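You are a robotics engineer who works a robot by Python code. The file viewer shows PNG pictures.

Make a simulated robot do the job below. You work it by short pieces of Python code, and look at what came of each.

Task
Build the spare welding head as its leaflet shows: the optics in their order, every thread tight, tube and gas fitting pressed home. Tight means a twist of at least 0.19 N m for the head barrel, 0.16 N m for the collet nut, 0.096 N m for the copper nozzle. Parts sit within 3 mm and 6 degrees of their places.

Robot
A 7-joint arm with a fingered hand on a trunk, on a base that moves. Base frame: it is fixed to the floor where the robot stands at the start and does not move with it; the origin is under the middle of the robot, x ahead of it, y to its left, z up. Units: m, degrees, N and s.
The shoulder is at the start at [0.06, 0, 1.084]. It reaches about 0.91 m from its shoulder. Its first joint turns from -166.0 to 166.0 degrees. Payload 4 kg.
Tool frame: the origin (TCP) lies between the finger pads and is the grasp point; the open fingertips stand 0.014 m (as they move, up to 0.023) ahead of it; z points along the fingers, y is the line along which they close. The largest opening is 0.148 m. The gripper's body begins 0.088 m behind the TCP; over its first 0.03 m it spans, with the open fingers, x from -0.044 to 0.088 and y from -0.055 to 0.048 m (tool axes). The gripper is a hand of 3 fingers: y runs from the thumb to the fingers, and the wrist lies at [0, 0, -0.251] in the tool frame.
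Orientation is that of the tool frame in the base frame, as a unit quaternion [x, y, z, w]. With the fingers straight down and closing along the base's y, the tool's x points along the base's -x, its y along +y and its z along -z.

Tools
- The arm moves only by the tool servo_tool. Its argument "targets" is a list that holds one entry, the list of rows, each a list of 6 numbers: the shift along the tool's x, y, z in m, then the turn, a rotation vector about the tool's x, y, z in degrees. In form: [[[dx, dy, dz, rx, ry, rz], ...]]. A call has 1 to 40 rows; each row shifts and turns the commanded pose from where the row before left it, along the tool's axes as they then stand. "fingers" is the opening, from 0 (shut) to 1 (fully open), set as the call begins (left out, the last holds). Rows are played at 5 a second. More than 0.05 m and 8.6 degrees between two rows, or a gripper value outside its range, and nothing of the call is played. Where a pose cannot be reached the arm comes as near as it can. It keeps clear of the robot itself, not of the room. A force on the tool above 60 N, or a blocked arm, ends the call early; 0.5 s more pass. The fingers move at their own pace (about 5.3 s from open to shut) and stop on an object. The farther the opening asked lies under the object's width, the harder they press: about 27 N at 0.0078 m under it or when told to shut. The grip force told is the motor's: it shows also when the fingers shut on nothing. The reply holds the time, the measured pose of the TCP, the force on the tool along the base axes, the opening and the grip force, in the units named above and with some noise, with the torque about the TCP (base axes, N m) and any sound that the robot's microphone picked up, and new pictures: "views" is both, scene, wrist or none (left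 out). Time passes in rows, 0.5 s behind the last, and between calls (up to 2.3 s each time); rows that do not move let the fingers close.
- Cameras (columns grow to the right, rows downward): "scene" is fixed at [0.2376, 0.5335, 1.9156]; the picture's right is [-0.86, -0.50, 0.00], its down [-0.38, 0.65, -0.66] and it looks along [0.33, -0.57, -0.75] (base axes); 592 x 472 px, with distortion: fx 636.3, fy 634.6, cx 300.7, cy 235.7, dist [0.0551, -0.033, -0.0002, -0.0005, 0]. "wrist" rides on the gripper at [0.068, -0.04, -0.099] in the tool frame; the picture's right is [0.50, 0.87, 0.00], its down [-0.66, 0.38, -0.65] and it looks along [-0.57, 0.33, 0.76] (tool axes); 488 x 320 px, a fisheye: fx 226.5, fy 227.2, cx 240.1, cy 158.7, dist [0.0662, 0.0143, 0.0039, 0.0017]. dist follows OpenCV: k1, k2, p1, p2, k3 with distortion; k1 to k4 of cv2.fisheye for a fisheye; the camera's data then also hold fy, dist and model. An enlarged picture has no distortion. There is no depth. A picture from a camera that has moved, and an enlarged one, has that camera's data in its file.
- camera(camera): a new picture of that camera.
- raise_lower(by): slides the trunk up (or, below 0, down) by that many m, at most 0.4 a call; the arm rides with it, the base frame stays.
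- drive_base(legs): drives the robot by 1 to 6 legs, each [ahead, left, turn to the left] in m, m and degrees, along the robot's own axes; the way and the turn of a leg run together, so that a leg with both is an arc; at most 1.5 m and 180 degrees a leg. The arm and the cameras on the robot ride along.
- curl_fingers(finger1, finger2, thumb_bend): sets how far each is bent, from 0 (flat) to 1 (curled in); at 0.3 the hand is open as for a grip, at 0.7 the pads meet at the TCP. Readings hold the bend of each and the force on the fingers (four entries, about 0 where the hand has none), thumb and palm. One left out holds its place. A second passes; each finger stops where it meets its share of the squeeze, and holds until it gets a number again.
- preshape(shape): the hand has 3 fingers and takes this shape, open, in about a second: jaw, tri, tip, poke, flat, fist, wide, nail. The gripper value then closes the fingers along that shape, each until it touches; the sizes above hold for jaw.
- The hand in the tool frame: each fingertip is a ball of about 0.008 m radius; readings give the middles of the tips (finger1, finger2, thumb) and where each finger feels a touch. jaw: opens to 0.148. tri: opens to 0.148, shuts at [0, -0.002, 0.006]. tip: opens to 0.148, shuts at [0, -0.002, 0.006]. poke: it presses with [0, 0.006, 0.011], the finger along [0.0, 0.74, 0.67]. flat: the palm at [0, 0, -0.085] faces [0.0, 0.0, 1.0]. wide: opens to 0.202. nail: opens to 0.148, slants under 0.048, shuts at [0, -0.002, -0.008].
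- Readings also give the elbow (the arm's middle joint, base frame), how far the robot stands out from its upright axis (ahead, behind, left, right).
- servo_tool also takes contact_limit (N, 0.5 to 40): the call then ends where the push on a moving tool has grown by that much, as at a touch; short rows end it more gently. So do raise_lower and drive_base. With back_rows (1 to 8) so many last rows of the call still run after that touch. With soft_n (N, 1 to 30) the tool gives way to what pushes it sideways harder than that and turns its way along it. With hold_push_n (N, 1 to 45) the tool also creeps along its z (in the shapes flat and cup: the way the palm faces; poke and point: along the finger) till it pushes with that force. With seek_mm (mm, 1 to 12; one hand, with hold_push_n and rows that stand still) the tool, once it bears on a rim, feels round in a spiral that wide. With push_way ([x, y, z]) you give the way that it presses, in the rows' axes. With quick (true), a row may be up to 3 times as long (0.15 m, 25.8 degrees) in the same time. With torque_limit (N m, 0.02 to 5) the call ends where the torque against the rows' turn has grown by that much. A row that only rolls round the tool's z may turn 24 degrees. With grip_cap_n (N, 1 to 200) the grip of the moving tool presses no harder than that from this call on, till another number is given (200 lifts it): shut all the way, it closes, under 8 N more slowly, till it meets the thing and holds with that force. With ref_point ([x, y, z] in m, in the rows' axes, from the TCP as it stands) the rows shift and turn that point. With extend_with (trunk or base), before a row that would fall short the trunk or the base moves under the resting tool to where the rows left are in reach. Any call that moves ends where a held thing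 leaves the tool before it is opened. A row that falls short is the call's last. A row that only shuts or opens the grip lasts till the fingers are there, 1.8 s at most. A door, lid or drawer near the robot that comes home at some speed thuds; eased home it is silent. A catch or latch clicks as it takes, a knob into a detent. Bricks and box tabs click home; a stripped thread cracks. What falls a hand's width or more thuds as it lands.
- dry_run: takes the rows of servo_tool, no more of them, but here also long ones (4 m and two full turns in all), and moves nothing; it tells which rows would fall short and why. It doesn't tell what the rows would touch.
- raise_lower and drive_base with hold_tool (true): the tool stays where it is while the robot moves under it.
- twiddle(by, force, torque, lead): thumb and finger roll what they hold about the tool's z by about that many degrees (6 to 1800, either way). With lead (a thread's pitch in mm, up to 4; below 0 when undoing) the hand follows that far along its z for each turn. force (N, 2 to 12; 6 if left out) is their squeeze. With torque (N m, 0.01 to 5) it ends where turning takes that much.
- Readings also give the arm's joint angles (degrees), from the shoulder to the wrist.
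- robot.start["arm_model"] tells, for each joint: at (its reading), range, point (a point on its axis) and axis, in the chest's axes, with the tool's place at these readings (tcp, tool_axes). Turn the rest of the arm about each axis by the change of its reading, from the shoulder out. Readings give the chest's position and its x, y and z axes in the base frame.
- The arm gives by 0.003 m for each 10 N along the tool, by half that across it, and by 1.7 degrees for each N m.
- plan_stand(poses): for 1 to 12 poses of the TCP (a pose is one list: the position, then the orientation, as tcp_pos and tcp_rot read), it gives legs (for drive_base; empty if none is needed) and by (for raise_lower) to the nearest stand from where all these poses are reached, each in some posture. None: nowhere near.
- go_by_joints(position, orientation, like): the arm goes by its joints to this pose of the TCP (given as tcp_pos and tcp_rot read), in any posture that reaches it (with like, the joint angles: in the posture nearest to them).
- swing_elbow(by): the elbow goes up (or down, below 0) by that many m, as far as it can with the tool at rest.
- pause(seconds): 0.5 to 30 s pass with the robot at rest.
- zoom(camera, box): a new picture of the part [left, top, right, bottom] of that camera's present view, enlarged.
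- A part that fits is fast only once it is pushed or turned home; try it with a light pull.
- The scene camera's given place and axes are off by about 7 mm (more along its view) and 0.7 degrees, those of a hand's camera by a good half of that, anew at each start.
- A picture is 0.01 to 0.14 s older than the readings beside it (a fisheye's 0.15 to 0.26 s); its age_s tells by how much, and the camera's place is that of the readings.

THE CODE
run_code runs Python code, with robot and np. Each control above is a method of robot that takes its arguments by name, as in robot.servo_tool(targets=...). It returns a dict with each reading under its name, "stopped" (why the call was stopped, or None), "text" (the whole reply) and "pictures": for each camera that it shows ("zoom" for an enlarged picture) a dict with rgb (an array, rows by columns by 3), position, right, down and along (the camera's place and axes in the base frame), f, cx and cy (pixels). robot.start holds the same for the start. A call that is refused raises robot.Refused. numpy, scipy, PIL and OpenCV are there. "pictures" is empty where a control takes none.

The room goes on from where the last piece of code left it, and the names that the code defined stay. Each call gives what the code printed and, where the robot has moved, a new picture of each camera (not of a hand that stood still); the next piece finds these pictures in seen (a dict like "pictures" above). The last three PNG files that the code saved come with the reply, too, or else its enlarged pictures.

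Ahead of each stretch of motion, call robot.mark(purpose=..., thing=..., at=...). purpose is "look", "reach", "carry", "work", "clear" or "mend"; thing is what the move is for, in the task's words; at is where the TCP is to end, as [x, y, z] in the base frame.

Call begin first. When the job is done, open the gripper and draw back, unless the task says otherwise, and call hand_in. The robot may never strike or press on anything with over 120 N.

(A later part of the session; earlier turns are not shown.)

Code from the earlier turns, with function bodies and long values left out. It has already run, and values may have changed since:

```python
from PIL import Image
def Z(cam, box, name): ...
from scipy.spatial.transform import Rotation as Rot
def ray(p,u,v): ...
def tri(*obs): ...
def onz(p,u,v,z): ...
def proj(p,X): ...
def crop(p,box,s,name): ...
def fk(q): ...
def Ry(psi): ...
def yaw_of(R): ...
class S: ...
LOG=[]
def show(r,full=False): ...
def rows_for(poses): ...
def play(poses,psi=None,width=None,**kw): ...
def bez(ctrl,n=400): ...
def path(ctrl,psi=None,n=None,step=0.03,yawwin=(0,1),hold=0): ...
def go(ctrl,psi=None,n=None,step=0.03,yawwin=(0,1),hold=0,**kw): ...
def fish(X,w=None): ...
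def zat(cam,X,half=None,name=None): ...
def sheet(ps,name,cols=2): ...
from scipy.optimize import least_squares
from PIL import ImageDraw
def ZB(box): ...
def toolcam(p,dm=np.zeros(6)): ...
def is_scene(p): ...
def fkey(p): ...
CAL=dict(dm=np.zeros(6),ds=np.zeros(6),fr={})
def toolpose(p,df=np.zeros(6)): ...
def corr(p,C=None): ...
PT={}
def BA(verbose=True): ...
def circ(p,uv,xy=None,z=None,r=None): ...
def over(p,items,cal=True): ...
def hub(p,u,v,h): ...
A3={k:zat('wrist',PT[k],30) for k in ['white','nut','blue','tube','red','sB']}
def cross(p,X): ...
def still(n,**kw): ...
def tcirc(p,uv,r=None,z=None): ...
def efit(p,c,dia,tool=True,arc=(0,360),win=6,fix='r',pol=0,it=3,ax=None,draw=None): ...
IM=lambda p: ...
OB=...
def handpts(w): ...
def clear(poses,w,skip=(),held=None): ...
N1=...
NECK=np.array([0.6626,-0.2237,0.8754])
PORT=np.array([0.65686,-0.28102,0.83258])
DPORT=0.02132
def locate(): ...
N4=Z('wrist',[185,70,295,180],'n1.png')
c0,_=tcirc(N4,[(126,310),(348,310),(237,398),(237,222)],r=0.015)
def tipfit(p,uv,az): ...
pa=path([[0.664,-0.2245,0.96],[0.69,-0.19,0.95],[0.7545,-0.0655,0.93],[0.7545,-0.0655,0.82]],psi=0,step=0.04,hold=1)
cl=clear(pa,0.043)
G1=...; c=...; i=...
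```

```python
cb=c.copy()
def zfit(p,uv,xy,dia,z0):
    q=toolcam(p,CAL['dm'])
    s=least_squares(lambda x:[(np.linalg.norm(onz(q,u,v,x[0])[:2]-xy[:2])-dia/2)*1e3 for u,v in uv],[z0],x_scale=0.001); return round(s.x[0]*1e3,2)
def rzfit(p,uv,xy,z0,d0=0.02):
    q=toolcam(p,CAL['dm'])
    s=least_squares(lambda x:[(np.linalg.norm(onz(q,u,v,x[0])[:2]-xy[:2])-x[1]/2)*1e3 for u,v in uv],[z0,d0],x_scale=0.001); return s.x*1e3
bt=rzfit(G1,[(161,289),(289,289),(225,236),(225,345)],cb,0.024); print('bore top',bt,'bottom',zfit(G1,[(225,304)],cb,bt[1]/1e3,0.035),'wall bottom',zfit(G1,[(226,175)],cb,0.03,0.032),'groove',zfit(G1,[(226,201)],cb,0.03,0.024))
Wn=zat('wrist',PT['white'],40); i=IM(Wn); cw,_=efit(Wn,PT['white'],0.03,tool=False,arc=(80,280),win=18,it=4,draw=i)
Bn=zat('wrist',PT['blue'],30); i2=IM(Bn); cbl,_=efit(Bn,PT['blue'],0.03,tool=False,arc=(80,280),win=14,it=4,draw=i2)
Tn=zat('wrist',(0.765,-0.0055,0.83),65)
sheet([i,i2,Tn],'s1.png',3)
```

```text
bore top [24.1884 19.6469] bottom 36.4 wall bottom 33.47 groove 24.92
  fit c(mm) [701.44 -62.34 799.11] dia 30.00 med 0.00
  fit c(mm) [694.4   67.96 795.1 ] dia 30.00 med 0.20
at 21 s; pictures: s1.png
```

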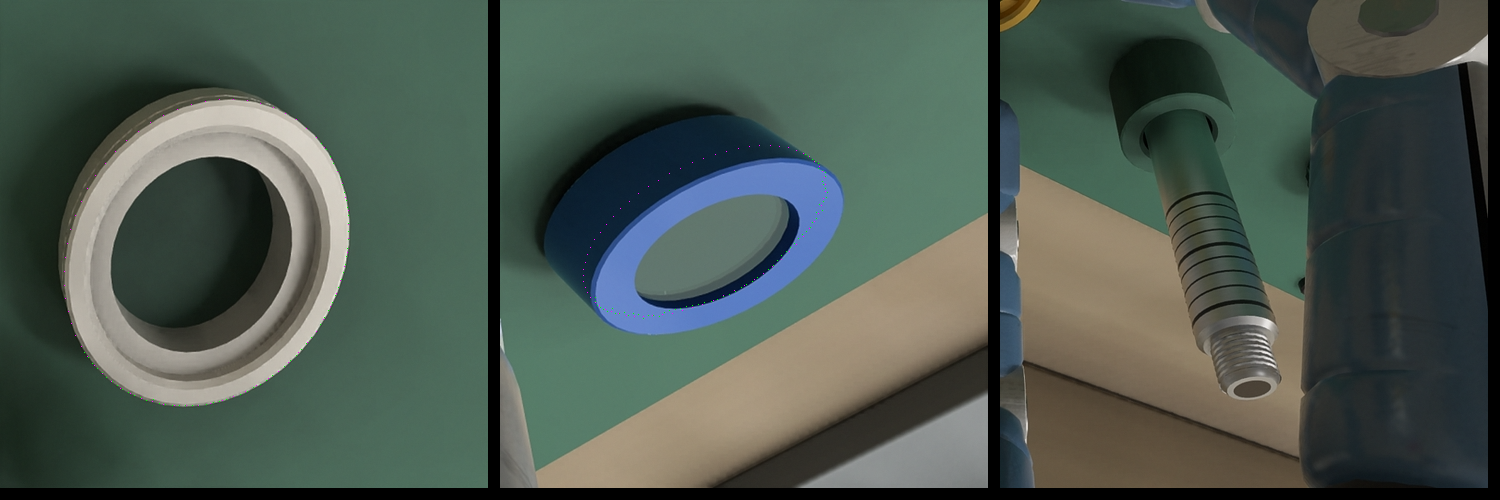

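```python
def t2b(v): return S.R@np.asarray(v,float)
T=S.P+t2b([cb[0],cb[1],0.0195])
r=go([[T[0],T[1],S.P[2]-0.006],T],n=4)
if abs(r['contact_force'][2])<3:
    r=still(1,width=0,grip_cap_n=10)
G2=Z('wrist',[195,85,285,175],'g2.png'); i=IM(G2); ch,_=efit(G2,[0,0,0.002],0.030,draw=i,win=16,arc=(80,280),it=4); i.save('g2.png')
```

```text
t 22.5 stop None 
 pos [ 0.7574 -0.0636  0.8035] cmd [ 0.7559 -0.0659  0.8005] fk [ 0.6095 -0.0623 -0.2811] chest [ 0.1485 -0.0001  1.0847] trunk 0.071 
 yaw 0.2 (cmd 0.0) z [-0.     0.004 -1.   ] F [-1.4, 0.5, 6.6] T [0.04, 0.06, -0.02] w 0.0431 g 0.0 
 ff [3.0, 1.9, 0.0, 0.0, 0.9, 0.1] tips [[0.0248, 0.0152, 0.0065], [-0.0244, 0.0149, 0.0057], [-0.0003, -0.0295, 0.0061]] q [2.8, 54.3, -5.9, 79.8, 6.8, 46.1, -101.4]
 extra {'touch': [[0.0251, 0.0129, 0.0154], [-0.0235, 0.0142, 0.0148], [-0.0003, -0.0309, 0.0152]], "joints allow a turn about the tool's z of": [310.0, -110.0]}
g2.png (488, 488, 3) {'position': array([ 0.6887, -0.1048,  0.9021]), 'right': array([-0.5028,  0.8644,  0.0015]), 'down': array([0.6552, 0.38  , 0.653 ]), 'along': array([ 0.5639,  0.3293, -0.7574]), 'f': 1181.6, 'cx': 244.4, 'cy': 400.3, 'age_s': 0.168}
  fit c(mm) [-7.72  4.22 11.98] dia 30.00 med 0.23
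at 23 s; pictures: scene, wrist, g2.png
```

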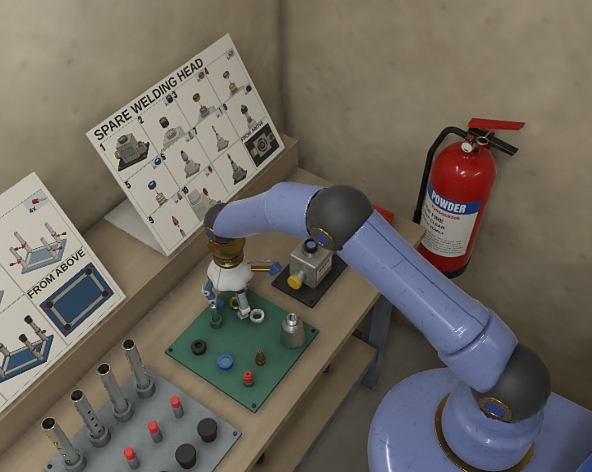

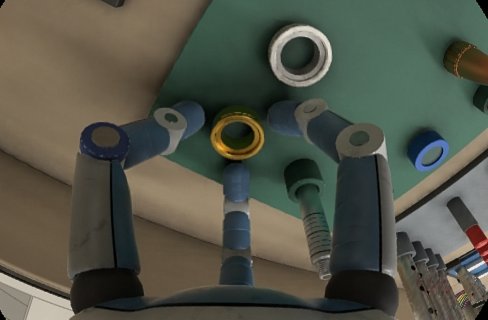

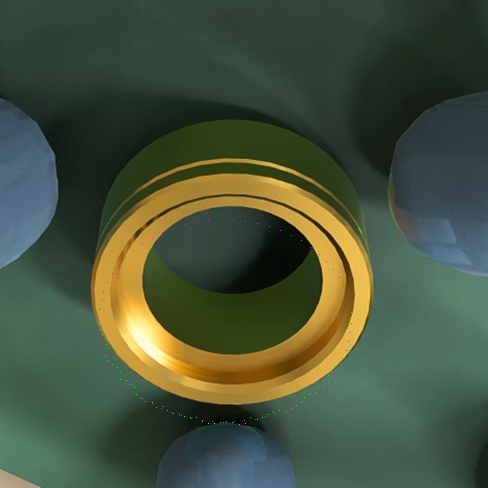

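```python
c0,_=tcirc(G2,[(91,290),(374,290),(232,405),(232,173)],r=0.015); ch,_=efit(G2,c0[:3],0.030,win=4,arc=(80,280))
bt=rzfit(G2,[(142,281),(324,281),(233,207),(233,354)],ch,0.008); print('bore top',bt,'bottom',zfit(G2,[(233,293)],ch,bt[1]/1e3,0.018),'wall bottom',zfit(G2,[(233,119)],ch,0.03,0.015))
print(toolpose(G2)[0])
```

```text
fit c(mm) [ 1.47 -0.2   3.71] dia 30.00 med 0.04
bore top [ 6.5564 19.7941] bottom 18.74 wall bottom 15.98
[ 0.7567 -0.065   0.8028]
at 23 s; pictures: none, as the robot has not moved
```

```python
def ccen(t):
    t=np.array(t); Aa=2*(t[1:,:2]-t[0,:2]); bb=(t[1:,:2]**2).sum(1)-(t[0,:2]**2).sum(); c=np.linalg.solve(Aa,bb); return np.round(np.r_[c,np.linalg.norm(t[0,:2]-c)]*1e3,2)
print([ccen(l[2]['fingertips']) for l in LOG[2:6]])
r=play([(S.P+[-0.0008,0,0.003],S.R),(S.P+[-0.0008,0,0.003],S.R)],width=0,grip_cap_n=10)
print(ccen(r['fingertips']))
G2=Z('wrist',[195,85,285,175],'g2.png'); i=IM(G2); ch,_=efit(G2,[0.0005,-0.0002,0.0045],0.030,draw=i,win=10,arc=(80,280),it=4); i.save('g2.png')
```

```text
[array([ 2.63,  1.  , 19.81]), array([ 2.31,  1.28, 19.94]), array([ 2.31,  1.24, 19.95]), array([ 2.83,  0.87, 19.65])]
t 23.4 stop None 
 pos [ 0.7561 -0.0659  0.805 ] cmd [ 0.7551 -0.0659  0.8035] fk [ 0.6078 -0.0625 -0.2799] chest [ 0.1488 -0.0001  1.0846] trunk 0.071 
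 yaw 0.2 (cmd 0.0) z [-0.     0.002 -1.   ] F [-0.2, -0.7, 0.6] T [-0.03, 0.0, 0.02] w 0.0269 g 0.0 
 ff [1.3, 0.2, 0.0, 0.1, 1.3, 0.1] tips [[0.0189, 0.0118, 0.0057], [-0.0185, 0.0107, 0.0062], [0.0005, -0.022, 0.0058]] q [2.7, 54.0, -6.0, 80.2, 6.7, 46.1, -101.4]
 extra {'touch': [[0.0143, 0.0092, 0.0061], None, [0.0016, -0.0148, 0.0063]], "joints allow a turn about the tool's z of": [310.0, -110.0]}
[ 0.53 -0.11 21.89]
g2.png (488, 488, 3) {'position': array([ 0.6881, -0.1057,  0.9046]), 'right': array([-0.5043,  0.8635, -0.0001]), 'down': array([0.6542, 0.3821, 0.6528]), 'along': array([ 0.5638,  0.3292, -0.7576]), 'f': 1181.6, 'cx': 244.4, 'cy': 400.3, 'age_s': 0.181}
  fit c(mm) [-0.12  0.34  4.06] dia 30.00 med 0.04
at 23 s; pictures: scene, wrist, g2.png
```

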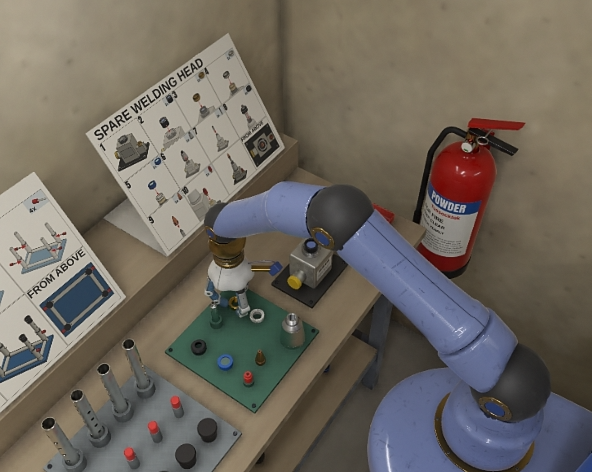

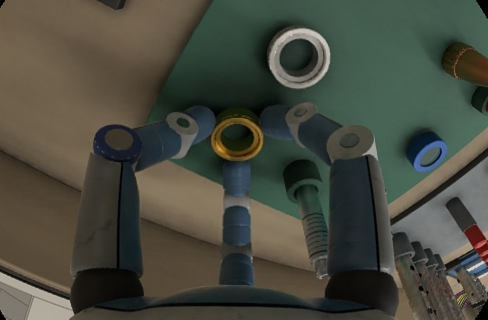

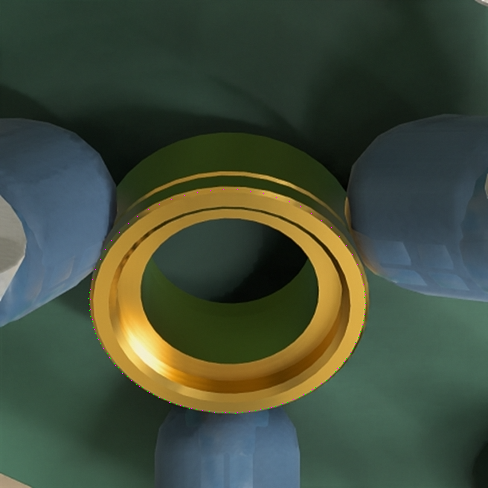

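```python
sh=np.array([-0.0007,0,0.0033])
CAL['dm']=CAL['dm']+np.r_[0.0007,0,-0.0033,0,0,0]; CAL['ds']=CAL['ds']+np.r_[sh,0,0,0]
for k in PT: PT[k]=PT[k]+sh
PORT=PORT+sh; NECK=NECK+sh; ZT=0.7885
for k in OB: x_,y_,pr=OB[k]; OB[k]=(x_+sh[0],y_,[(a_,b_+sh[2]) for a_,b_ in pr])
OB['barrel']=(PT['barrel'][0],PT['barrel'][1],OB['barrel'][2])
r=still(1); print(ccen(r['fingertips']))
G2=ZB([195,85,285,175]); ch,_=efit(G2,[0.0005,0.0003,0.001],0.030,win=10,arc=(80,280),it=4)
del OB['brass']
tx=NECK[:2]-t2b([ch[0],ch[1],0])[:2]-[0.0008,0.0003]
pa=path([S.P+[0,0,0.10],[0.72,-0.12,0.95],[tx[0],tx[1],0.97],[tx[0],tx[1],0.917]],step=0.04,hold=1)
cl=clear(pa,0.025,held=(0.015,0.016)); print(len(pa),cl)
if min(cl.values())>4 and r['grip_force']>4:
    robot.mark(purpose='carry',thing='brass spacer ring (second optic)',at=[float(tx[0]),float(tx[1]),0.903])
    r=play(pa)
    N1=Z('wrist',[190,70,290,170],'n1.png'); N1s=zat('scene',(0.655,-0.225,0.895),30,'n1s.png')
    tp=locate(); i=IM(N1); ch,_=efit(N1,ch,0.030,draw=i,win=8,arc=(80,280),it=4); i.save('n1.png')
    print('ring centre in base',tp+t2b(ch),'neck',NECK)
```

```text
t 24.1 stop None 
 pos [ 0.7562 -0.0659  0.8049] cmd [ 0.7551 -0.0659  0.8035] fk [ 0.6073 -0.0625 -0.2809] chest [ 0.1488 -0.0001  1.0846] trunk 0.071 
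 yaw 0.2 (cmd 0.0) z [-0.     0.002 -1.   ] F [0.1, 0.5, 0.4] T [0.01, 0.01, 0.0] w 0.0273 g 7.2 
 ff [4.6, 3.6, 0.0, 0.0, 4.5, 0.0] tips [[0.0189, 0.0118, 0.0057], [-0.015, 0.0093, 0.0047], [0.0005, -0.022, 0.0058]] q [2.7, 54.1, -6.0, 80.2, 6.7, 46.1, -101.4]
 extra {'mean force': [0.25, 0.16, 0.41], 'touch': [[0.0147, 0.0076, 0.0059], [-0.0107, 0.0044, 0.0047], [0.0006, -0.0161, 0.0064]], "joints allow a turn about the tool's z of": [310.0, -110.0]}
[ 2.83 -1.36 20.77]
  fit c(mm) [ 1.18 -0.28  0.83] dia 30.00 med 0.03
12 {'tube': np.float64(23.3), 'white': np.float64(10.5), 'body': np.float64(21.7), 'stack': np.float64(9.7)}
t 26.8 stop None 
 pos [ 0.6626 -0.2227  0.9163] cmd [ 0.6623 -0.2237  0.917 ] fk [ 0.5152 -0.2201 -0.1672] chest [ 0.1487 -0.0001  1.0844] trunk 0.071 
 yaw 0.2 (cmd 0.0) z [-0.     0.002 -1.   ] F [-0.1, -0.9, -0.2] T [-0.04, -0.02, 0.01] w 0.0266 g 9.5 
 ff [9.0, 7.3, 0.0, 0.0, 9.7, 0.0] tips [[0.0189, 0.0118, 0.0057], [-0.015, 0.0093, 0.0047], [0.0006, -0.0217, 0.0063]] q [19.9, 36.1, -8.3, 91.7, 6.2, 52.6, -120.9]
 extra {'touch': [[0.015, 0.0073, 0.0056], [-0.0092, 0.0048, 0.0048], [0.0011, -0.0168, 0.0055]], "joints allow a turn about the tool's z of": [330.0, -100.0]}
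n1.png (488, 488, 3) {'position': array([ 0.5946, -0.262 ,  1.0153]), 'right': array([-0.504 ,  0.8637,  0.0007]), 'down': array([0.6547, 0.3815, 0.6525]), 'along': array([ 0.5633,  0.3292, -0.7578]), 'f': 1047.1, 'cx': 244.3, 'cy': 433.3, 'age_s': 0.186}
  fit c(mm) [ 655.67 -280.76  836.1 ] dia 21.32 med 0.00
  tcp by port [ 0.6631 -0.2225  0.9157]
  fit c(mm) [ 1.67 -0.26 -0.13] dia 30.00 med 0.04
ring centre in base [ 0.6614 -0.2228  0.9158] neck [ 0.6619 -0.2237  0.8787]
at 27 s; pictures: scene, wrist, n1s.png, n1.png
```

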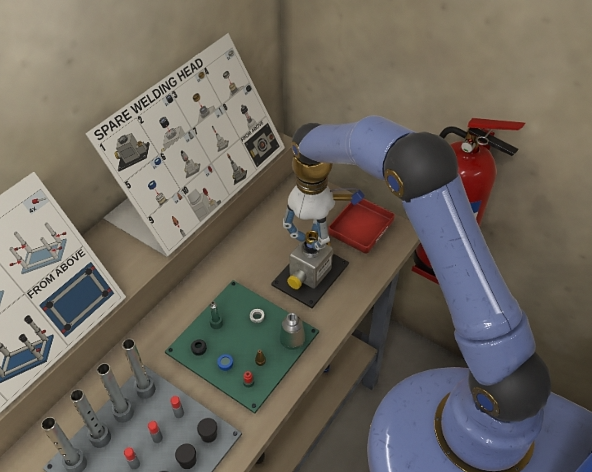

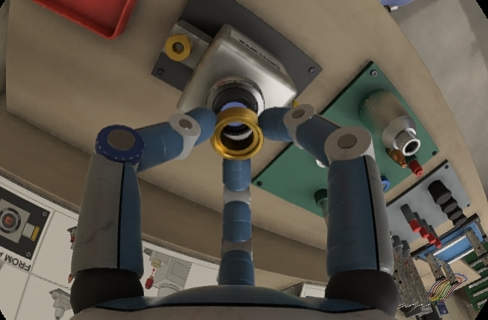

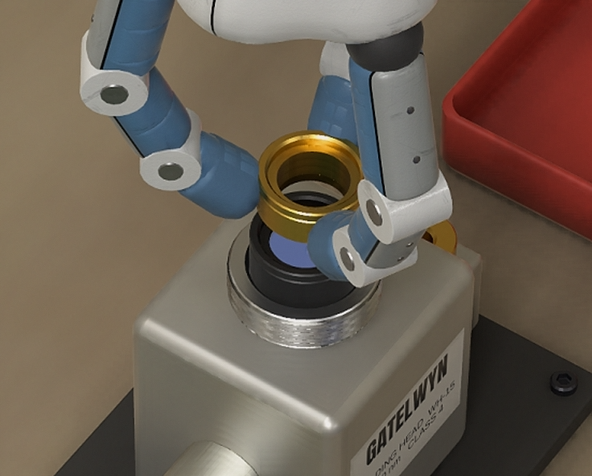

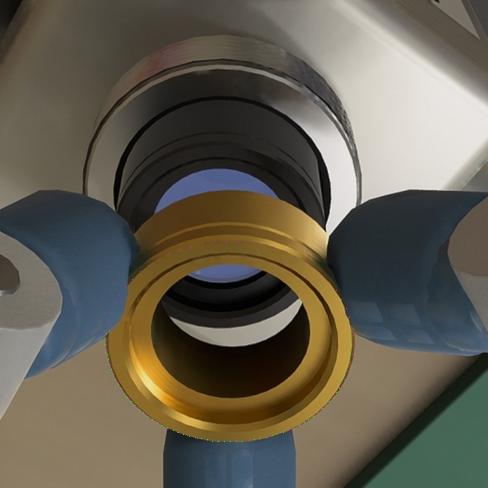

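```python
i=IM(N1)
cl_,_=efit(N1,[0.001,-0.0013,0.0256],0.030,fix='',arc=[(145,215),(-50,50)],win=5,draw=i)
cg,dg=efit(N1,[0.001,-0.0013,0.031],0.0195,fix='z',arc=[(150,210),(-55,55)],win=8,draw=i)
bt=rzfit(N1,[(151,330),(310,330),(230,263),(230,398)],ch,0.003); print('bore top',bt,'bottom',zfit(N1,[(230,346)],ch,bt[1]/1e3,0.015),zfit(N1,[(180,327)],ch,bt[1]/1e3,0.015),zfit(N1,[(283,327)],ch,bt[1]/1e3,0.015),'wall bottom',zfit(N1,[(232,190)],ch,0.03,0.012))
efit(N1,[ch[0],ch[1],ch[2]+0.015],bt[1]/1e3,fix='',arc=(120,240),win=4,draw=i)
efit(N1,[ch[0],ch[1],ch[2]+0.0122],0.030,fix='',arc=(-50,50),win=4,draw=i)
i.resize((976,976),Image.LANCZOS).save('n1.png')
```

```text
fit c(mm) [ 0.84 -1.61 25.6 ] dia 30.00 med 0.06
  fit c(mm) [ 0.01 -1.18 31.  ] dia 18.86 med 0.04
bore top [ 3.0444 20.0484] bottom 14.34 14.89 14.62 wall bottom 11.94
  fit c(mm) [ 1.33  0.08 14.87] dia 20.05 med 0.04
  fit c(mm) [ 1.68 -0.15 12.07] dia 30.00 med 0.03
at 27 s; pictures: n1.png
```

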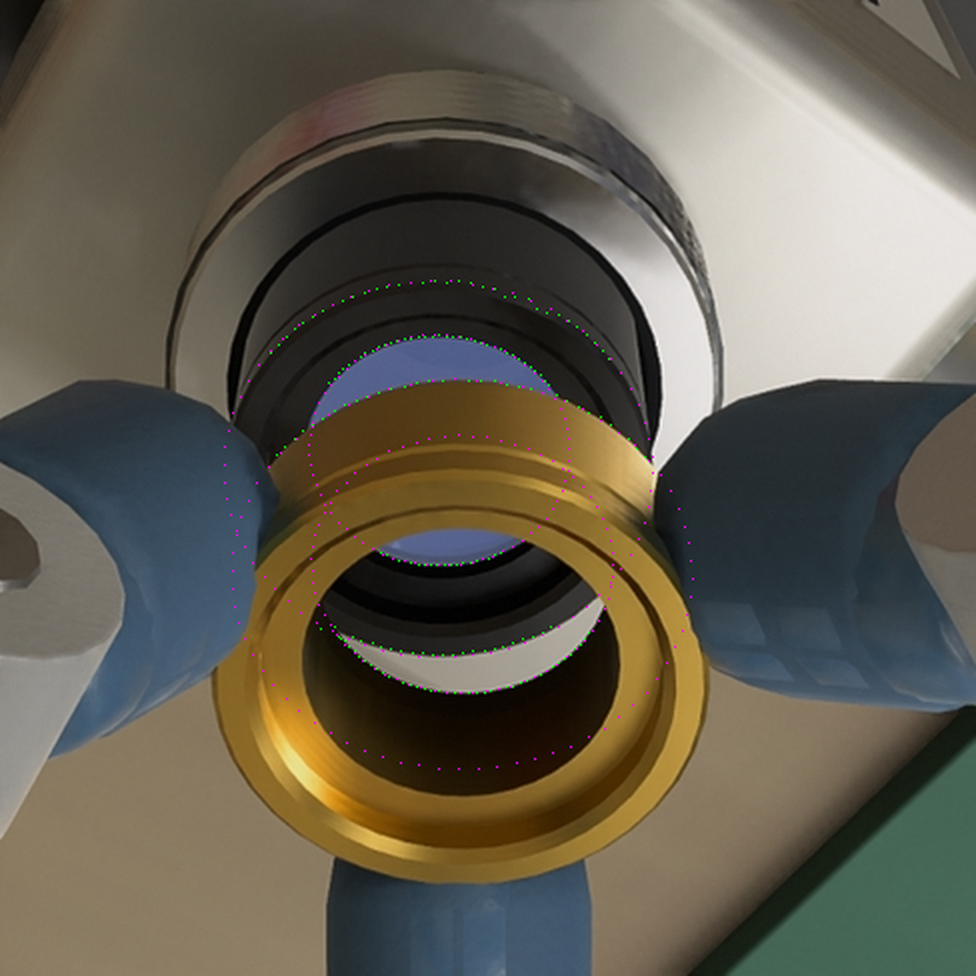

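```python
def lower(dxy,dz,lead=0.005,step=0.004,**kw):
    P0=S.P.copy(); ds=[lead/2,lead]+list(np.linspace(lead,dz,int(np.ceil((dz-lead)/step))+1)[1:]); fs=[0.7]+[1]*(len(ds)-1)
    return play([(P0+t2b([dxy[0]*f_,dxy[1]*f_,d_]),S.R) for f_,d_ in zip(fs,ds)],**kw)
r=lower([-0.00075,-0.0015],0.0155,contact_limit=4)
N1=Z('wrist',[190,70,290,170],'n1.png'); N1s=zat('scene',(0.655,-0.225,0.895),30,'n1s.png')
tp=locate(); i=IM(N1); ch,_=efit(N1,ch,0.030,draw=i,win=8,arc=(80,280),it=4); i.save('n1.png')
print('ring centre in base',tp+t2b(ch),'neck',NECK)
```

```text
t 28.2 stop None 
 pos [ 0.664  -0.2231  0.9014] cmd [ 0.663  -0.2252  0.9015] fk [ 0.5158 -0.2211 -0.1815] chest [ 0.1488 -0.0001  1.0844] trunk 0.071 
 yaw 0.2 (cmd 0.0) z [-0.     0.002 -1.   ] F [0.5, 0.3, -0.2] T [0.0, -0.01, 0.0] w 0.0266 g 10.5 
 ff [9.6, 7.2, 0.0, 0.1, 9.8, 0.0] tips [[0.0182, 0.011, 0.0039], [-0.0142, 0.0088, 0.0047], [0.0006, -0.0217, 0.0063]] q [20.2, 37.6, -8.0, 91.9, 6.3, 51.0, -121.1]
 extra {'touch': [[0.014, 0.0078, 0.005], [-0.0097, 0.005, 0.0045], [0.0013, -0.0154, 0.006]], "joints allow a turn about the tool's z of": [330.0, -100.0]}
n1.png (488, 488, 3) {'position': array([ 0.5961, -0.2636,  1.001 ]), 'right': array([-0.5032,  0.8642,  0.0004]), 'down': array([0.6547, 0.3809, 0.6529]), 'along': array([ 0.564 ,  0.3288, -0.7575]), 'f': 1047.1, 'cx': 244.3, 'cy': 433.3, 'age_s': 0.18}
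  fit c(mm) [ 656.74 -281.17  835.47] dia 21.32 med 0.02
  tcp by port [ 0.6636 -0.2238  0.9021]
  fit c(mm) [ 2.15 -0.56 -0.49] dia 30.00 med 0.03
ring centre in base [ 0.6614 -0.2243  0.9025] neck [ 0.6619 -0.2237  0.8787]
at 28 s; pictures: scene, wrist, n1s.png, n1.png
```

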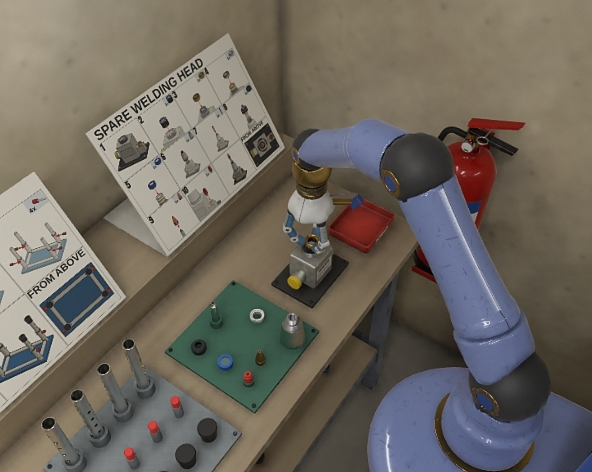

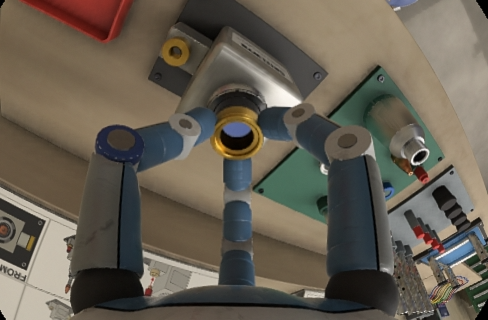

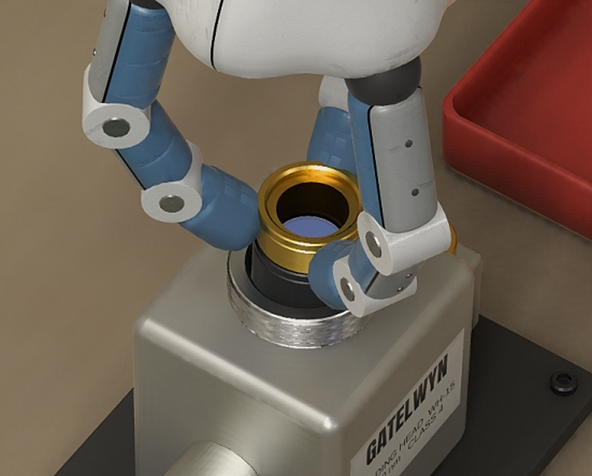

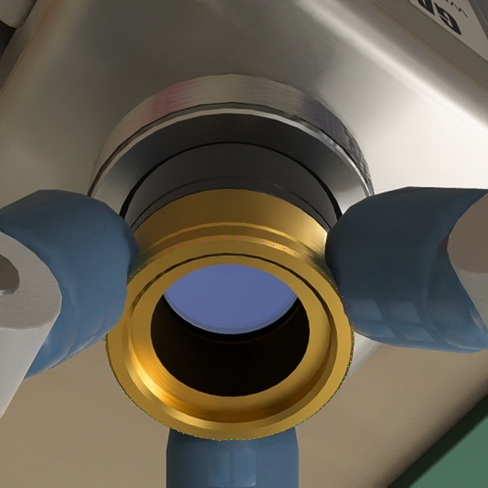

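```python
S.P=np.array([0.6636,-0.2238,0.9018])
OB['stack']=(NECK[0],NECK[1],[(0.015,0.903)])
robot.mark(purpose='clear',thing='brass spacer ring (second optic)',at=[0.6636,-0.2238,0.902])
r=still(1,width=0.043)
N1=Z('wrist',[190,70,290,170],'n1.png'); tp=locate(); cs,_=efit(N1,ch,0.030,win=8,arc=(80,280),it=4); STK=tp+t2b(cs); print('brass top',STK)
pa=path([S.P+[0,0,0.06],[0.675,-0.19,0.96],[0.700,-0.0622,0.93],[0.700,-0.0622,0.82]],step=0.04,hold=1)
cl=clear(pa[2:],0.043); print(len(pa),cl)
if min(cl.values())>4 and STK[2]<0.9035:
    robot.mark(purpose='reach',thing='white ring (third optic)',at=[0.700,-0.0622,0.8045])
    r=play(pa)
    G1=Z('wrist',[185,60,295,170],'g1.png'); print(toolpose(G1)[0])
    i=IM(G1); cw,_=efit(G1,[0,0,0.020],0.030,draw=i,win=16,arc=(75,285),it=4,pol=-1); i.save('g1.png')
```

```text
t 29.6 stop None 
 pos [ 0.6637 -0.2233  0.9014] cmd [ 0.6636 -0.2238  0.9018] fk [ 0.5151 -0.2218 -0.182 ] chest [ 0.1488 -0.0002  1.0844] trunk 0.071 
 yaw 0.2 (cmd 0.0) z [-0.     0.002 -1.   ] F [-0.3, 0.3, -0.2] T [-0.01, -0.01, 0.01] w 0.0421 g 0.0 
 ff [0.0, 0.1, 0.0, 0.1, 0.1, 0.1] tips [[0.0248, 0.0151, 0.0055], [-0.0254, 0.0143, 0.0061], [-0.0002, -0.029, 0.0059]] q [20.3, 37.6, -8.0, 92.0, 6.3, 50.9, -121.1]
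 extra {'mean force': [0.02, 0.15, -0.37], "joints allow a turn about the tool's z of": [330.0, -100.0]}
n1.png (488, 488, 3) {'position': array([ 0.5959, -0.2638,  1.0012]), 'right': array([-0.503 ,  0.8643,  0.0001]), 'down': array([0.6547, 0.381 , 0.6528]), 'along': array([ 0.5642,  0.3285, -0.7575]), 'f': 1047.1, 'cx': 244.3, 'cy': 433.3, 'age_s': 0.176}
  fit c(mm) [ 656.94 -281.08  835.76] dia 21.32 med 0.02
  tcp by port [ 0.6632 -0.2241  0.902 ]
  fit c(mm) [ 1.68 -0.27  0.34] dia 30.00 med 0.00
brass top [ 0.6615 -0.2244  0.9016]
11 {'tube': np.float64(10.2), 'barrel': np.float64(10.4), 'white': np.float64(11.3), 'knob': np.float64(28.6), 'stack': np.float64(26.4)}
t 32.1 stop None 
 pos [ 0.6993 -0.0644  0.821 ] cmd [ 0.7    -0.0622  0.82  ] fk [ 0.5506 -0.061  -0.2631] chest [ 0.1487 -0.0006  1.0838] trunk 0.071 
 yaw 0.2 (cmd 0.0) z [-0.     0.002 -1.   ] F [-0.2, 0.0, -0.5] T [0.0, -0.03, 0.02] w 0.0422 g 0.1 
 ff [0.1, 0.1, 0.1, 0.0, 0.0, 0.0] tips [[0.0248, 0.0151, 0.0055], [-0.0263, 0.0149, 0.0059], [-0.0002, -0.029, 0.0059]] q [2.8, 44.6, -5.9, 96.3, 6.6, 39.5, -102.6]
 extra {"joints allow a turn about the tool's z of": [310.0, -120.0]}
g1.png (488, 488, 3) {'position': array([ 0.6316, -0.1038,  0.9194]), 'right': array([-0.5043,  0.8635,  0.0002]), 'down': array([0.6536, 0.3815, 0.6537]), 'along': array([ 0.5644,  0.3298, -0.7567]), 'f': 938.1, 'cx': 244.3, 'cy': 438.3, 'age_s': 0.167}
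[ 0.6997 -0.064   0.8201]
  fit c(mm) [ 0.23  1.65 18.51] dia 30.00 med 0.00
at 32 s; pictures: scene, wrist, n1.png, g1.png
```

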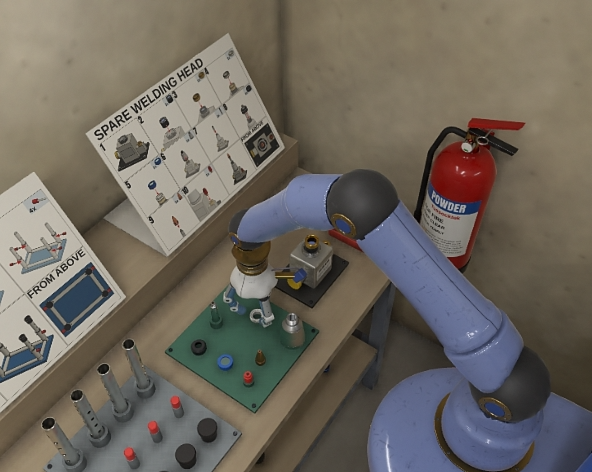

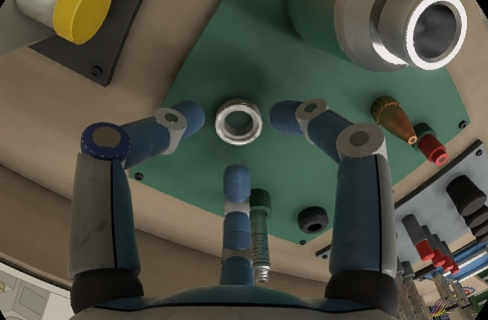

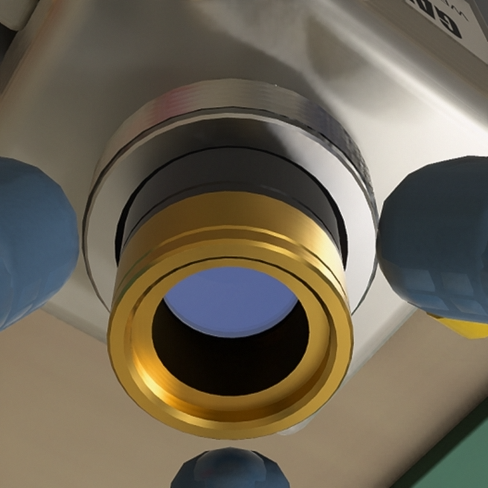

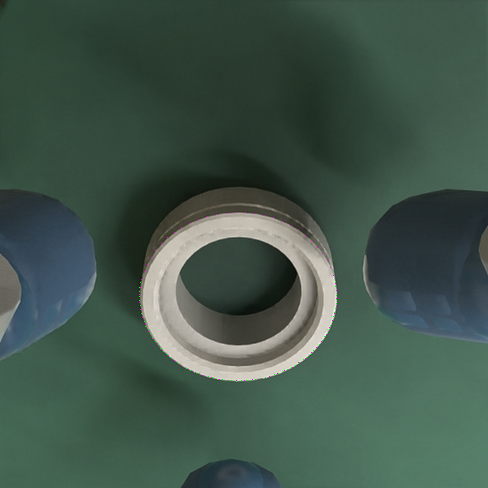

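```python
bt=rzfit(G1,[(176,290),(302,290),(238,237),(238,345)],cw,0.022); zb=zfit(G1,[(238,315)],cw,bt[1]/1e3,0.03); print('bore top',bt,'bottom',zb,'wall bottom',zfit(G1,[(238,186)],cw,0.03,0.028))
BZ=Z('wrist',[330,0,480,110],'bz.png')
dz=min(zb/1e3,0.0315)-0.0162
T=S.P+t2b([cw[0],cw[1],dz]); pa=path([[T[0],T[1],S.P[2]-0.005],T],n=4); print(dz,clear(pa,0.043))
r=play(pa)
if abs(r['contact_force'][2])<3:
    r=still(2,width=0,grip_cap_n=10); print(ccen(r['fingertips']))
G2=Z('wrist',[195,85,285,175],'g2.png'); i=IM(G2); ch,_=efit(G2,[0.0005,0,cw[2]-dz],0.030,draw=i,win=14,arc=(80,280),it=4,pol=-1); i.save('g2.png')
```

```text
bore top [21.0746 19.4418] bottom 29.86 wall bottom 26.88
bz.png (488, 488, 3) {'position': array([ 0.6316, -0.1038,  0.9194]), 'right': array([-0.5043,  0.8635,  0.0002]), 'down': array([0.6536, 0.3815, 0.6537]), 'along': array([ 0.5644,  0.3298, -0.7567]), 'f': 254.4, 'cx': -57.9, 'cy': 545.5, 'age_s': 0.167}
0.013660000000000002 {'tube': np.float64(8.9), 'barrel': np.float64(10.3), 'white': np.float64(3.4), 'knob': np.float64(25.6)}
t 33.4 stop None 
 pos [ 0.7007 -0.0628  0.8063] cmd [ 0.6998 -0.0605  0.8063] fk [ 0.5521 -0.0594 -0.2776] chest [ 0.1488 -0.0006  1.0838] trunk 0.071 
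 yaw 0.2 (cmd 0.0) z [-0.     0.002 -1.   ] F [-0.3, 0.2, -0.2] T [0.01, -0.01, -0.01] w 0.0422 g 0.0 
 ff [0.0, 0.0, 0.0, 0.0, 0.0, 0.1] tips [[0.0248, 0.0151, 0.0055], [-0.0263, 0.0149, 0.0059], [-0.0002, -0.029, 0.0059]] q [2.8, 46.5, -5.6, 95.8, 6.6, 38.1, -102.4]
 extra {"joints allow a turn about the tool's z of": [310.0, -120.0]}
t 34.9 stop None 
 pos [ 0.7007 -0.0629  0.8062] cmd [ 0.6998 -0.0605  0.8063] fk [ 0.5521 -0.0594 -0.2776] chest [ 0.1488 -0.0006  1.0838] trunk 0.071 
 yaw 0.2 (cmd 0.0) z [-0.     0.002 -1.   ] F [0.8, -0.1, -0.5] T [0.0, -0.04, 0.03] w 0.0241 g 6.6 
 ff [7.0, 6.1, 0.1, 0.1, 7.1, 0.1] tips [[0.0177, 0.0106, 0.0061], [-0.0181, 0.0095, 0.0064], [0.0008, -0.019, 0.0059]] q [2.8, 46.5, -5.6, 95.8, 6.6, 38.1, -102.4]
 extra {'mean force': [-0.05, -0.06, 0.13], 'touch': [[0.0133, 0.0075, 0.0057], [-0.0126, 0.0075, 0.0061], [0.0003, -0.0141, 0.0061]], "joints allow a turn about the tool's z of": [310.0, -120.0]}
[ 0.08  1.04 20.05]
g2.png (488, 488, 3) {'position': array([ 0.6323, -0.1015,  0.9057]), 'right': array([-0.5036,  0.864 , -0.0004]), 'down': array([0.6535, 0.3813, 0.6538]), 'along': array([ 0.5651,  0.3291, -0.7566]), 'f': 1181.6, 'cx': 244.4, 'cy': 400.3, 'age_s': 0.19}
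  fit c(mm) [-0.33  1.26  4.7 ] dia 30.00 med 0.03
at 35 s; pictures: scene, wrist, bz.png, g2.png
```

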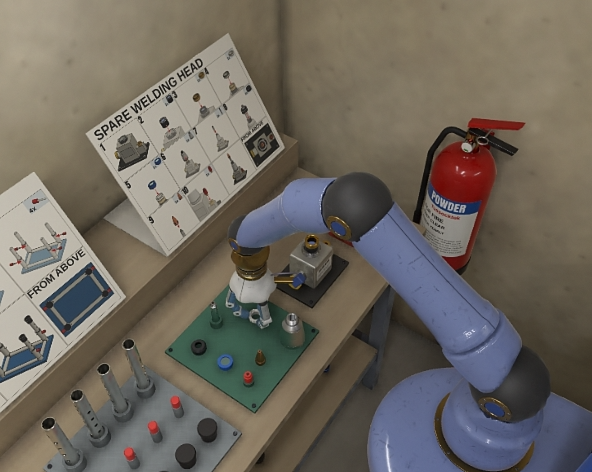

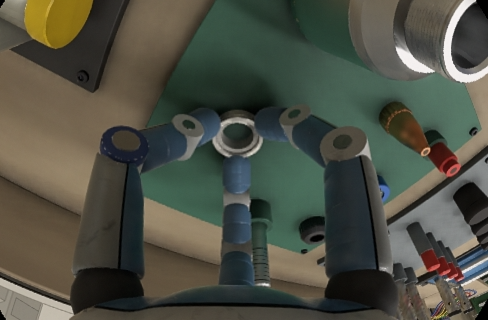

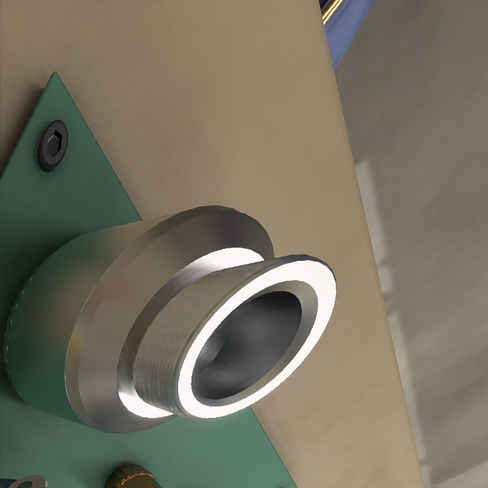

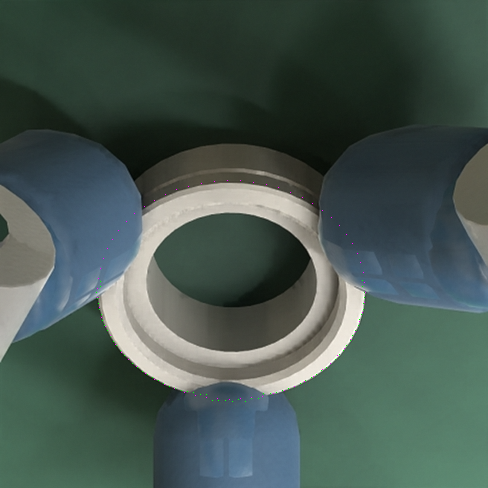

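```python
S.P=np.array([0.7005,-0.0625,0.8063]); del OB['white']
tx=STK[:2]-t2b([ch[0],ch[1],0])[:2]
pa=path([S.P+[0,0,0.11],[0.69,-0.10,0.96],[tx[0],tx[1],0.975],[tx[0],tx[1],0.929]],step=0.04,hold=1)
cl=clear(pa,0.025,held=(0.015,0.0165)); print(len(pa),cl)
if min(cl.values())>4:
    robot.mark(purpose='carry',thing='white ring (third optic)',at=[float(tx[0]),float(tx[1]),0.915])
    r=play(pa)
    N1=Z('wrist',[190,70,290,170],'n1.png'); N1s=zat('scene',(0.655,-0.225,0.905),30,'n1s.png')
    tp=locate(); i=IM(N1); ch,_=efit(N1,ch,0.030,draw=i,win=8,arc=[(95,160),(200,265)],it=4)
    efit(N1,ch+[0,0,0.0026],0.0196,draw=i,win=6,it=4)
    ct=S.R.T@(STK-tp); print('target in tool',ct*1e3); ct2,_=efit(N1,ct,0.030,fix='',arc=[(145,215),(-50,50)],win=4,draw=i)
    i.resize((976,976),Image.LANCZOS).save('n1.png')
```

```text
12 {'tube': np.float64(12.0), 'barrel': np.float64(11.3), 'knob': np.float64(27.0), 'stack': np.float64(9.5)}
t 36.4 stop stopped in row 6: the held thing left the tool; the commanded pose is now the measured one 
 pos [ 0.6885 -0.1035  0.9248] cmd [ 0.6612 -0.2256  0.929 ] fk [ 0.5414 -0.1    -0.1595] chest [ 0.149  -0.0005  1.0838] trunk 0.071 
 yaw 0.1 (cmd 0.0) z [ 0.002  0.002 -1.   ] F [0.4, 0.3, 0.0] T [-0.04, 0.0, -0.01] w 0.0082 g 0.1 
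 ff [0.1, 0.0, 0.0, 0.0, 0.0, 0.1] tips [[0.0098, 0.005, 0.0057], [-0.0104, 0.0078, 0.0059], [0.0003, -0.0117, 0.0052]] q [7.2, 33.2, -6.2, 95.1, 4.4, 51.8, -105.7]
 extra {"joints allow a turn about the tool's z of": [320.0, -110.0], 'stopped in row 6': 'the held thing left the tool; the commanded pose is now the measured one'}
n1.png (488, 488, 3) {'position': array([ 0.6217, -0.1416,  1.0234]), 'right': array([-0.5037,  0.8639, -0.0013]), 'down': array([0.6537, 0.382 , 0.6532]), 'along': array([ 0.5648,  0.3281, -0.7572]), 'f': 1047.1, 'cx': 244.3, 'cy': 433.3, 'age_s': 0.181}
Traceback (most recent call last):
  File "code38", line 9, in <module>
    tp=locate(); i=IM(N1); ch,_=efit(N1,ch,0.030,draw=i,win=8,arc=[(95,160),(200,265)],it=4)
  File "code26", line 7, in locate
    p=zat('wrist',PORT,30); c,_=efit(p,PORT,DPORT,tool=False,fix='r',win=16,arc=(70,290),it=4); t=toolpose(p,CAL['fr'].get(fkey(p),np.zeros(6)))[0]; print('  tcp by port',t+PORT-c); return t+PORT-c
                                ~~~~^^^^^^^^^^^^^^^^^^^^^^^^^^^^^^^^^^^^^^^^^^^^^^^^^^^^^^^^^^
  File "code20", line 17, in efit
    sol=least_squares(res,np.r_[c,dia],x_scale=0.001,loss='cauchy',f_scale=0.1); c,dia=un(sol.x)
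  File "code20", line 16, in res
    cc,dd=un(x); X=o+D*((cc[2]-o[2])/D[:,2])[:,None]; return (np.linalg.norm((X-cc)[:,:2],axis=1)-dd/2)*1e3
                                     ~^^^^^
IndexError: too many indices for array: array is 1-dimensional, but 2 were indexed
at 37 s; pictures: scene, wrist, n1.png, n1s.png
```

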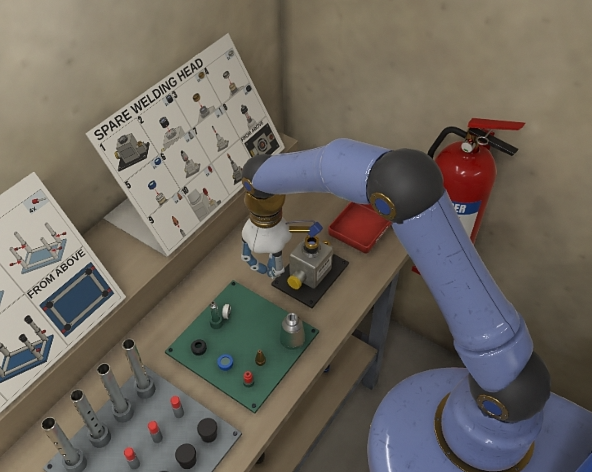

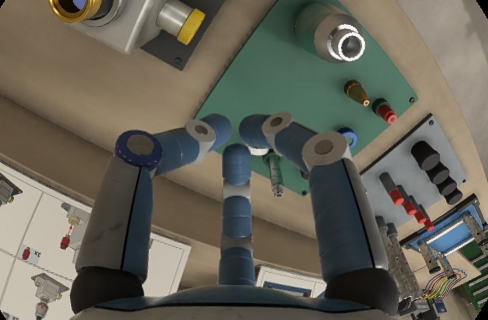

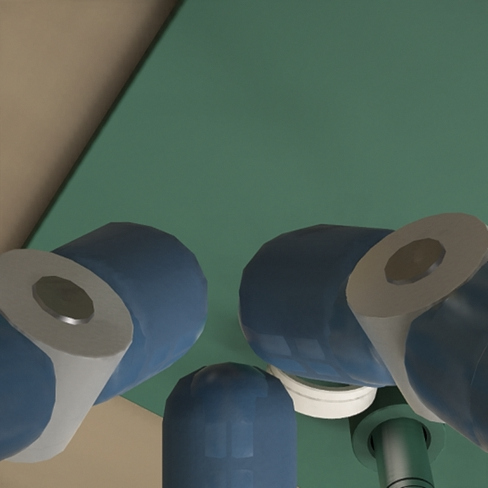

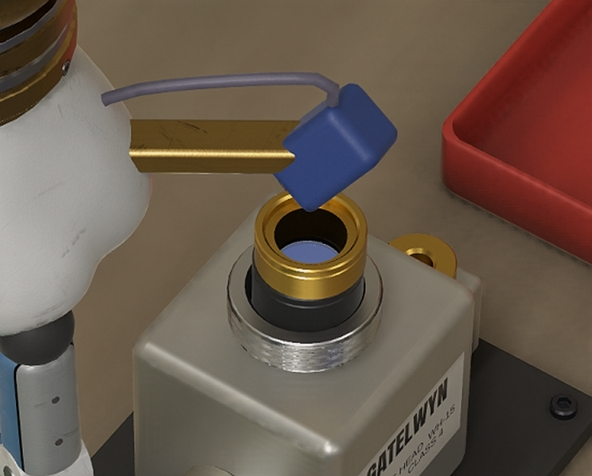

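```python
def sync(r=None,p=None):
    r=r or S.last; w=robot.camera(camera='wrist')['pictures']['wrist']; pt,Rt=toolpose(w)
    pk,Rk=fk(r['joint angles']); Rb=Rot.from_euler('z',-0.27,degrees=True).as_matrix(); pk=Rb@pk+[0.1487,-0.0002,1.0839+0.071-r['trunk travel left (down, up)'][1]]
    S.P=(np.array(r['tcp_pos'])+pt+pk)/3 if p is None else np.array(p)
    S.R=Rot.from_matrix(np.array([Rt,Rot.from_quat(r['tcp_rot']).as_matrix(),Rb@Rk])).mean().as_matrix()
    y=yaw_of(S.R); S.psi=y+360*round((S.psi-y)/360); print('sync',S.P,round(S.psi,2),S.R[:,2])
sync()
Ws=zat('scene',(0.745,-0.03,0.81),25,'ws.png'); Ww=Z('wrist',[225,110,305,190],'ww.png'); Z('scene',[160,270,330,420],'tray.png');
```

```text
sync [ 0.6893 -0.1028  0.9244] 0.23 [ 0.0013  0.0003 -1.    ]
ww.png (488, 488, 3) {'position': array([ 0.6217, -0.1416,  1.0234]), 'right': array([-0.5037,  0.8639, -0.0013]), 'down': array([0.6537, 0.382 , 0.6532]), 'along': array([ 0.5648,  0.3281, -0.7572]), 'f': 1340.1, 'cx': 90.2, 'cy': 297.5, 'age_s': 0.181}
tray.png (476, 592, 3) {'position': array([0.2376, 0.5335, 1.9156]), 'right': array([-0.8641, -0.5033,  0.    ]), 'down': array([-0.3795,  0.6515, -0.6569]), 'along': array([ 0.3306, -0.5676, -0.754 ]), 'f': 2024.8, 'cx': 472.5, 'cy': -109.3, 'age_s': 0.041}
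at 37 s; pictures: ws.png, ww.png, tray.png
```

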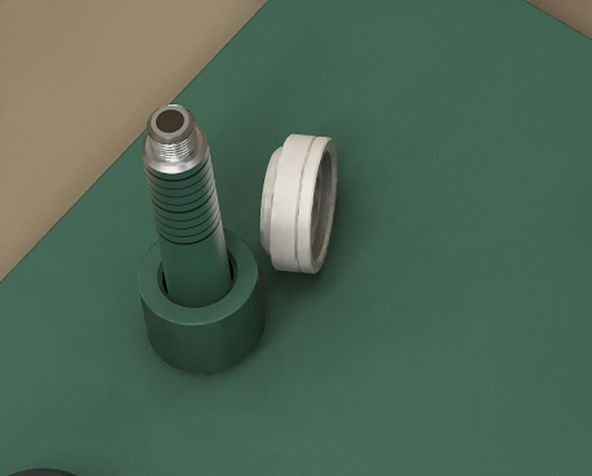

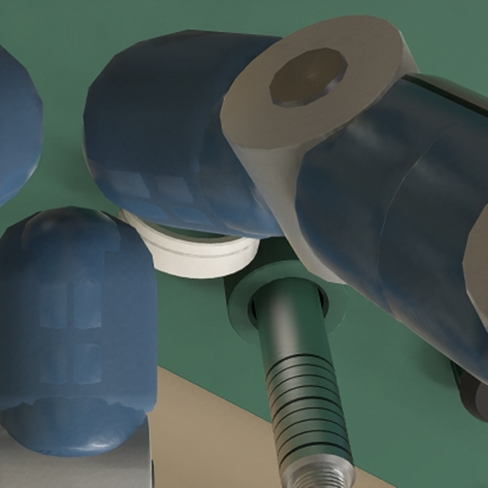

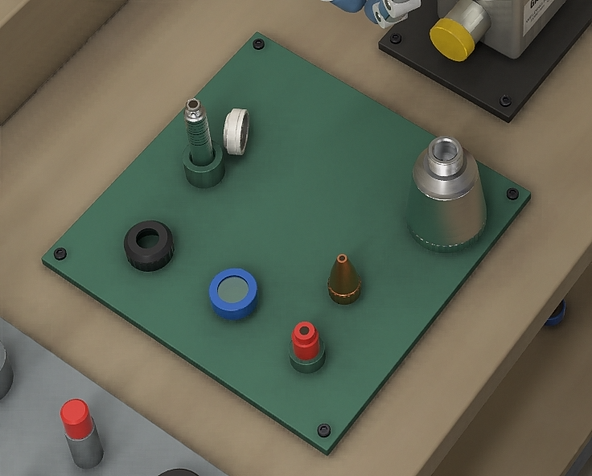

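```python
def ringpts(c,az,s,dia,n=120,el=0):
    ax=np.array([np.cos(az)*np.cos(el),np.sin(az)*np.cos(el),np.sin(el)]); e1=np.array([-np.sin(az),np.cos(az),0]); e2=np.cross(ax,e1); an=np.linspace(0,2*np.pi,n)
    return np.array(c)+ax*s+dia/2*(np.cos(an)[:,None]*e1+np.sin(an)[:,None]*e2)
obs=[(Ws,-0.0043,0.030,[(330,137),(337,155),(338,185),(334,225),(326,258),(317,273),(311,255),(311,220),(316,178),(323,150)]),
(Ws,0.0043,0.030,[(290,134),(281,158),(275,190),(270,230),(271,258),(276,269)]),
(Ww,0.0043,0.030,[(160,272),(200,279),(235,274),(250,264)])]
def res(x):
    o=[]
    for p,s_,d_,uv in obs:
        U=proj(corr(p),ringpts(x[:3],x[3],s_,d_,720))
        o+=[np.linalg.norm(U-q_,axis=1).min() for q_ in uv]
    return o+[(x[2]-0.8042)/0.0005]
c0=onz(corr(Ws),303,203,0.804)
sol=least_squares(res,np.r_[c0,np.radians(25)],x_scale=[.001,.001,.001,.02],diff_step=1e-4); print(sol.x,np.degrees(sol.x[3]),np.round(sol.fun,1))
WR=sol.x; ims=[]
for p in (Ws,Ww):
    im=IM(p); dr=ImageDraw.Draw(im)
    for s_,d_ in [(-0.0043,0.03),(0.0043,0.03),(0.0073,0.024)]:
        for u,v in proj(corr(p),ringpts(WR[:3],WR[3],s_,d_)): dr.point((u,v),fill=(255,0,255))
    ims.append(im)
sheet(ims,'s1.png')
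print('holder',circ(Ws,[(138,278),(259,272),(198,325),(230,232)],z=0.808),circ(Ws,[(138,278),(259,272),(198,325),(230,232)],xy=np.r_[PT['tube'][:2],0.808]))
print('tube top',tri((corr(Ws),169,121),(corr(A3['tube']),249,219)),proj(corr(Ws),PT['tube']))
ax=np.array([np.cos(WR[3]),np.sin(WR[3])]); land=WR[:2]+ax*0.020; print('landing',land,np.linalg.norm(land-PT['tube'][:2]),np.cross(np.r_[ax,0],np.r_[PT['tube'][:2]-WR[:2],0]))
```

```text
[ 0.7564 -0.0346  0.8055  0.4142] 23.73118016274188 [0.  0.3 0.7 1.  0.6 0.2 0.9 0.7 0.5 0.5 0.4 0.6 0.7 1.  1.4 0.7 2.5 0.8 0.7 0.7 2.6]
holder (array([ 0.7645, -0.0059,  0.808 ,  0.026 ]), 0.19) (array([ 0.7642, -0.0055,  0.8087,  0.026 ]), 0.2)
tube top (array([ 0.7645, -0.0056,  0.8671]), [0.1, 0.1]) [169.9045 122.4496]
landing [ 0.7748 -0.0266] 0.023566179429631164 [0.     0.     0.0235]
at 37 s; pictures: s1.png
```

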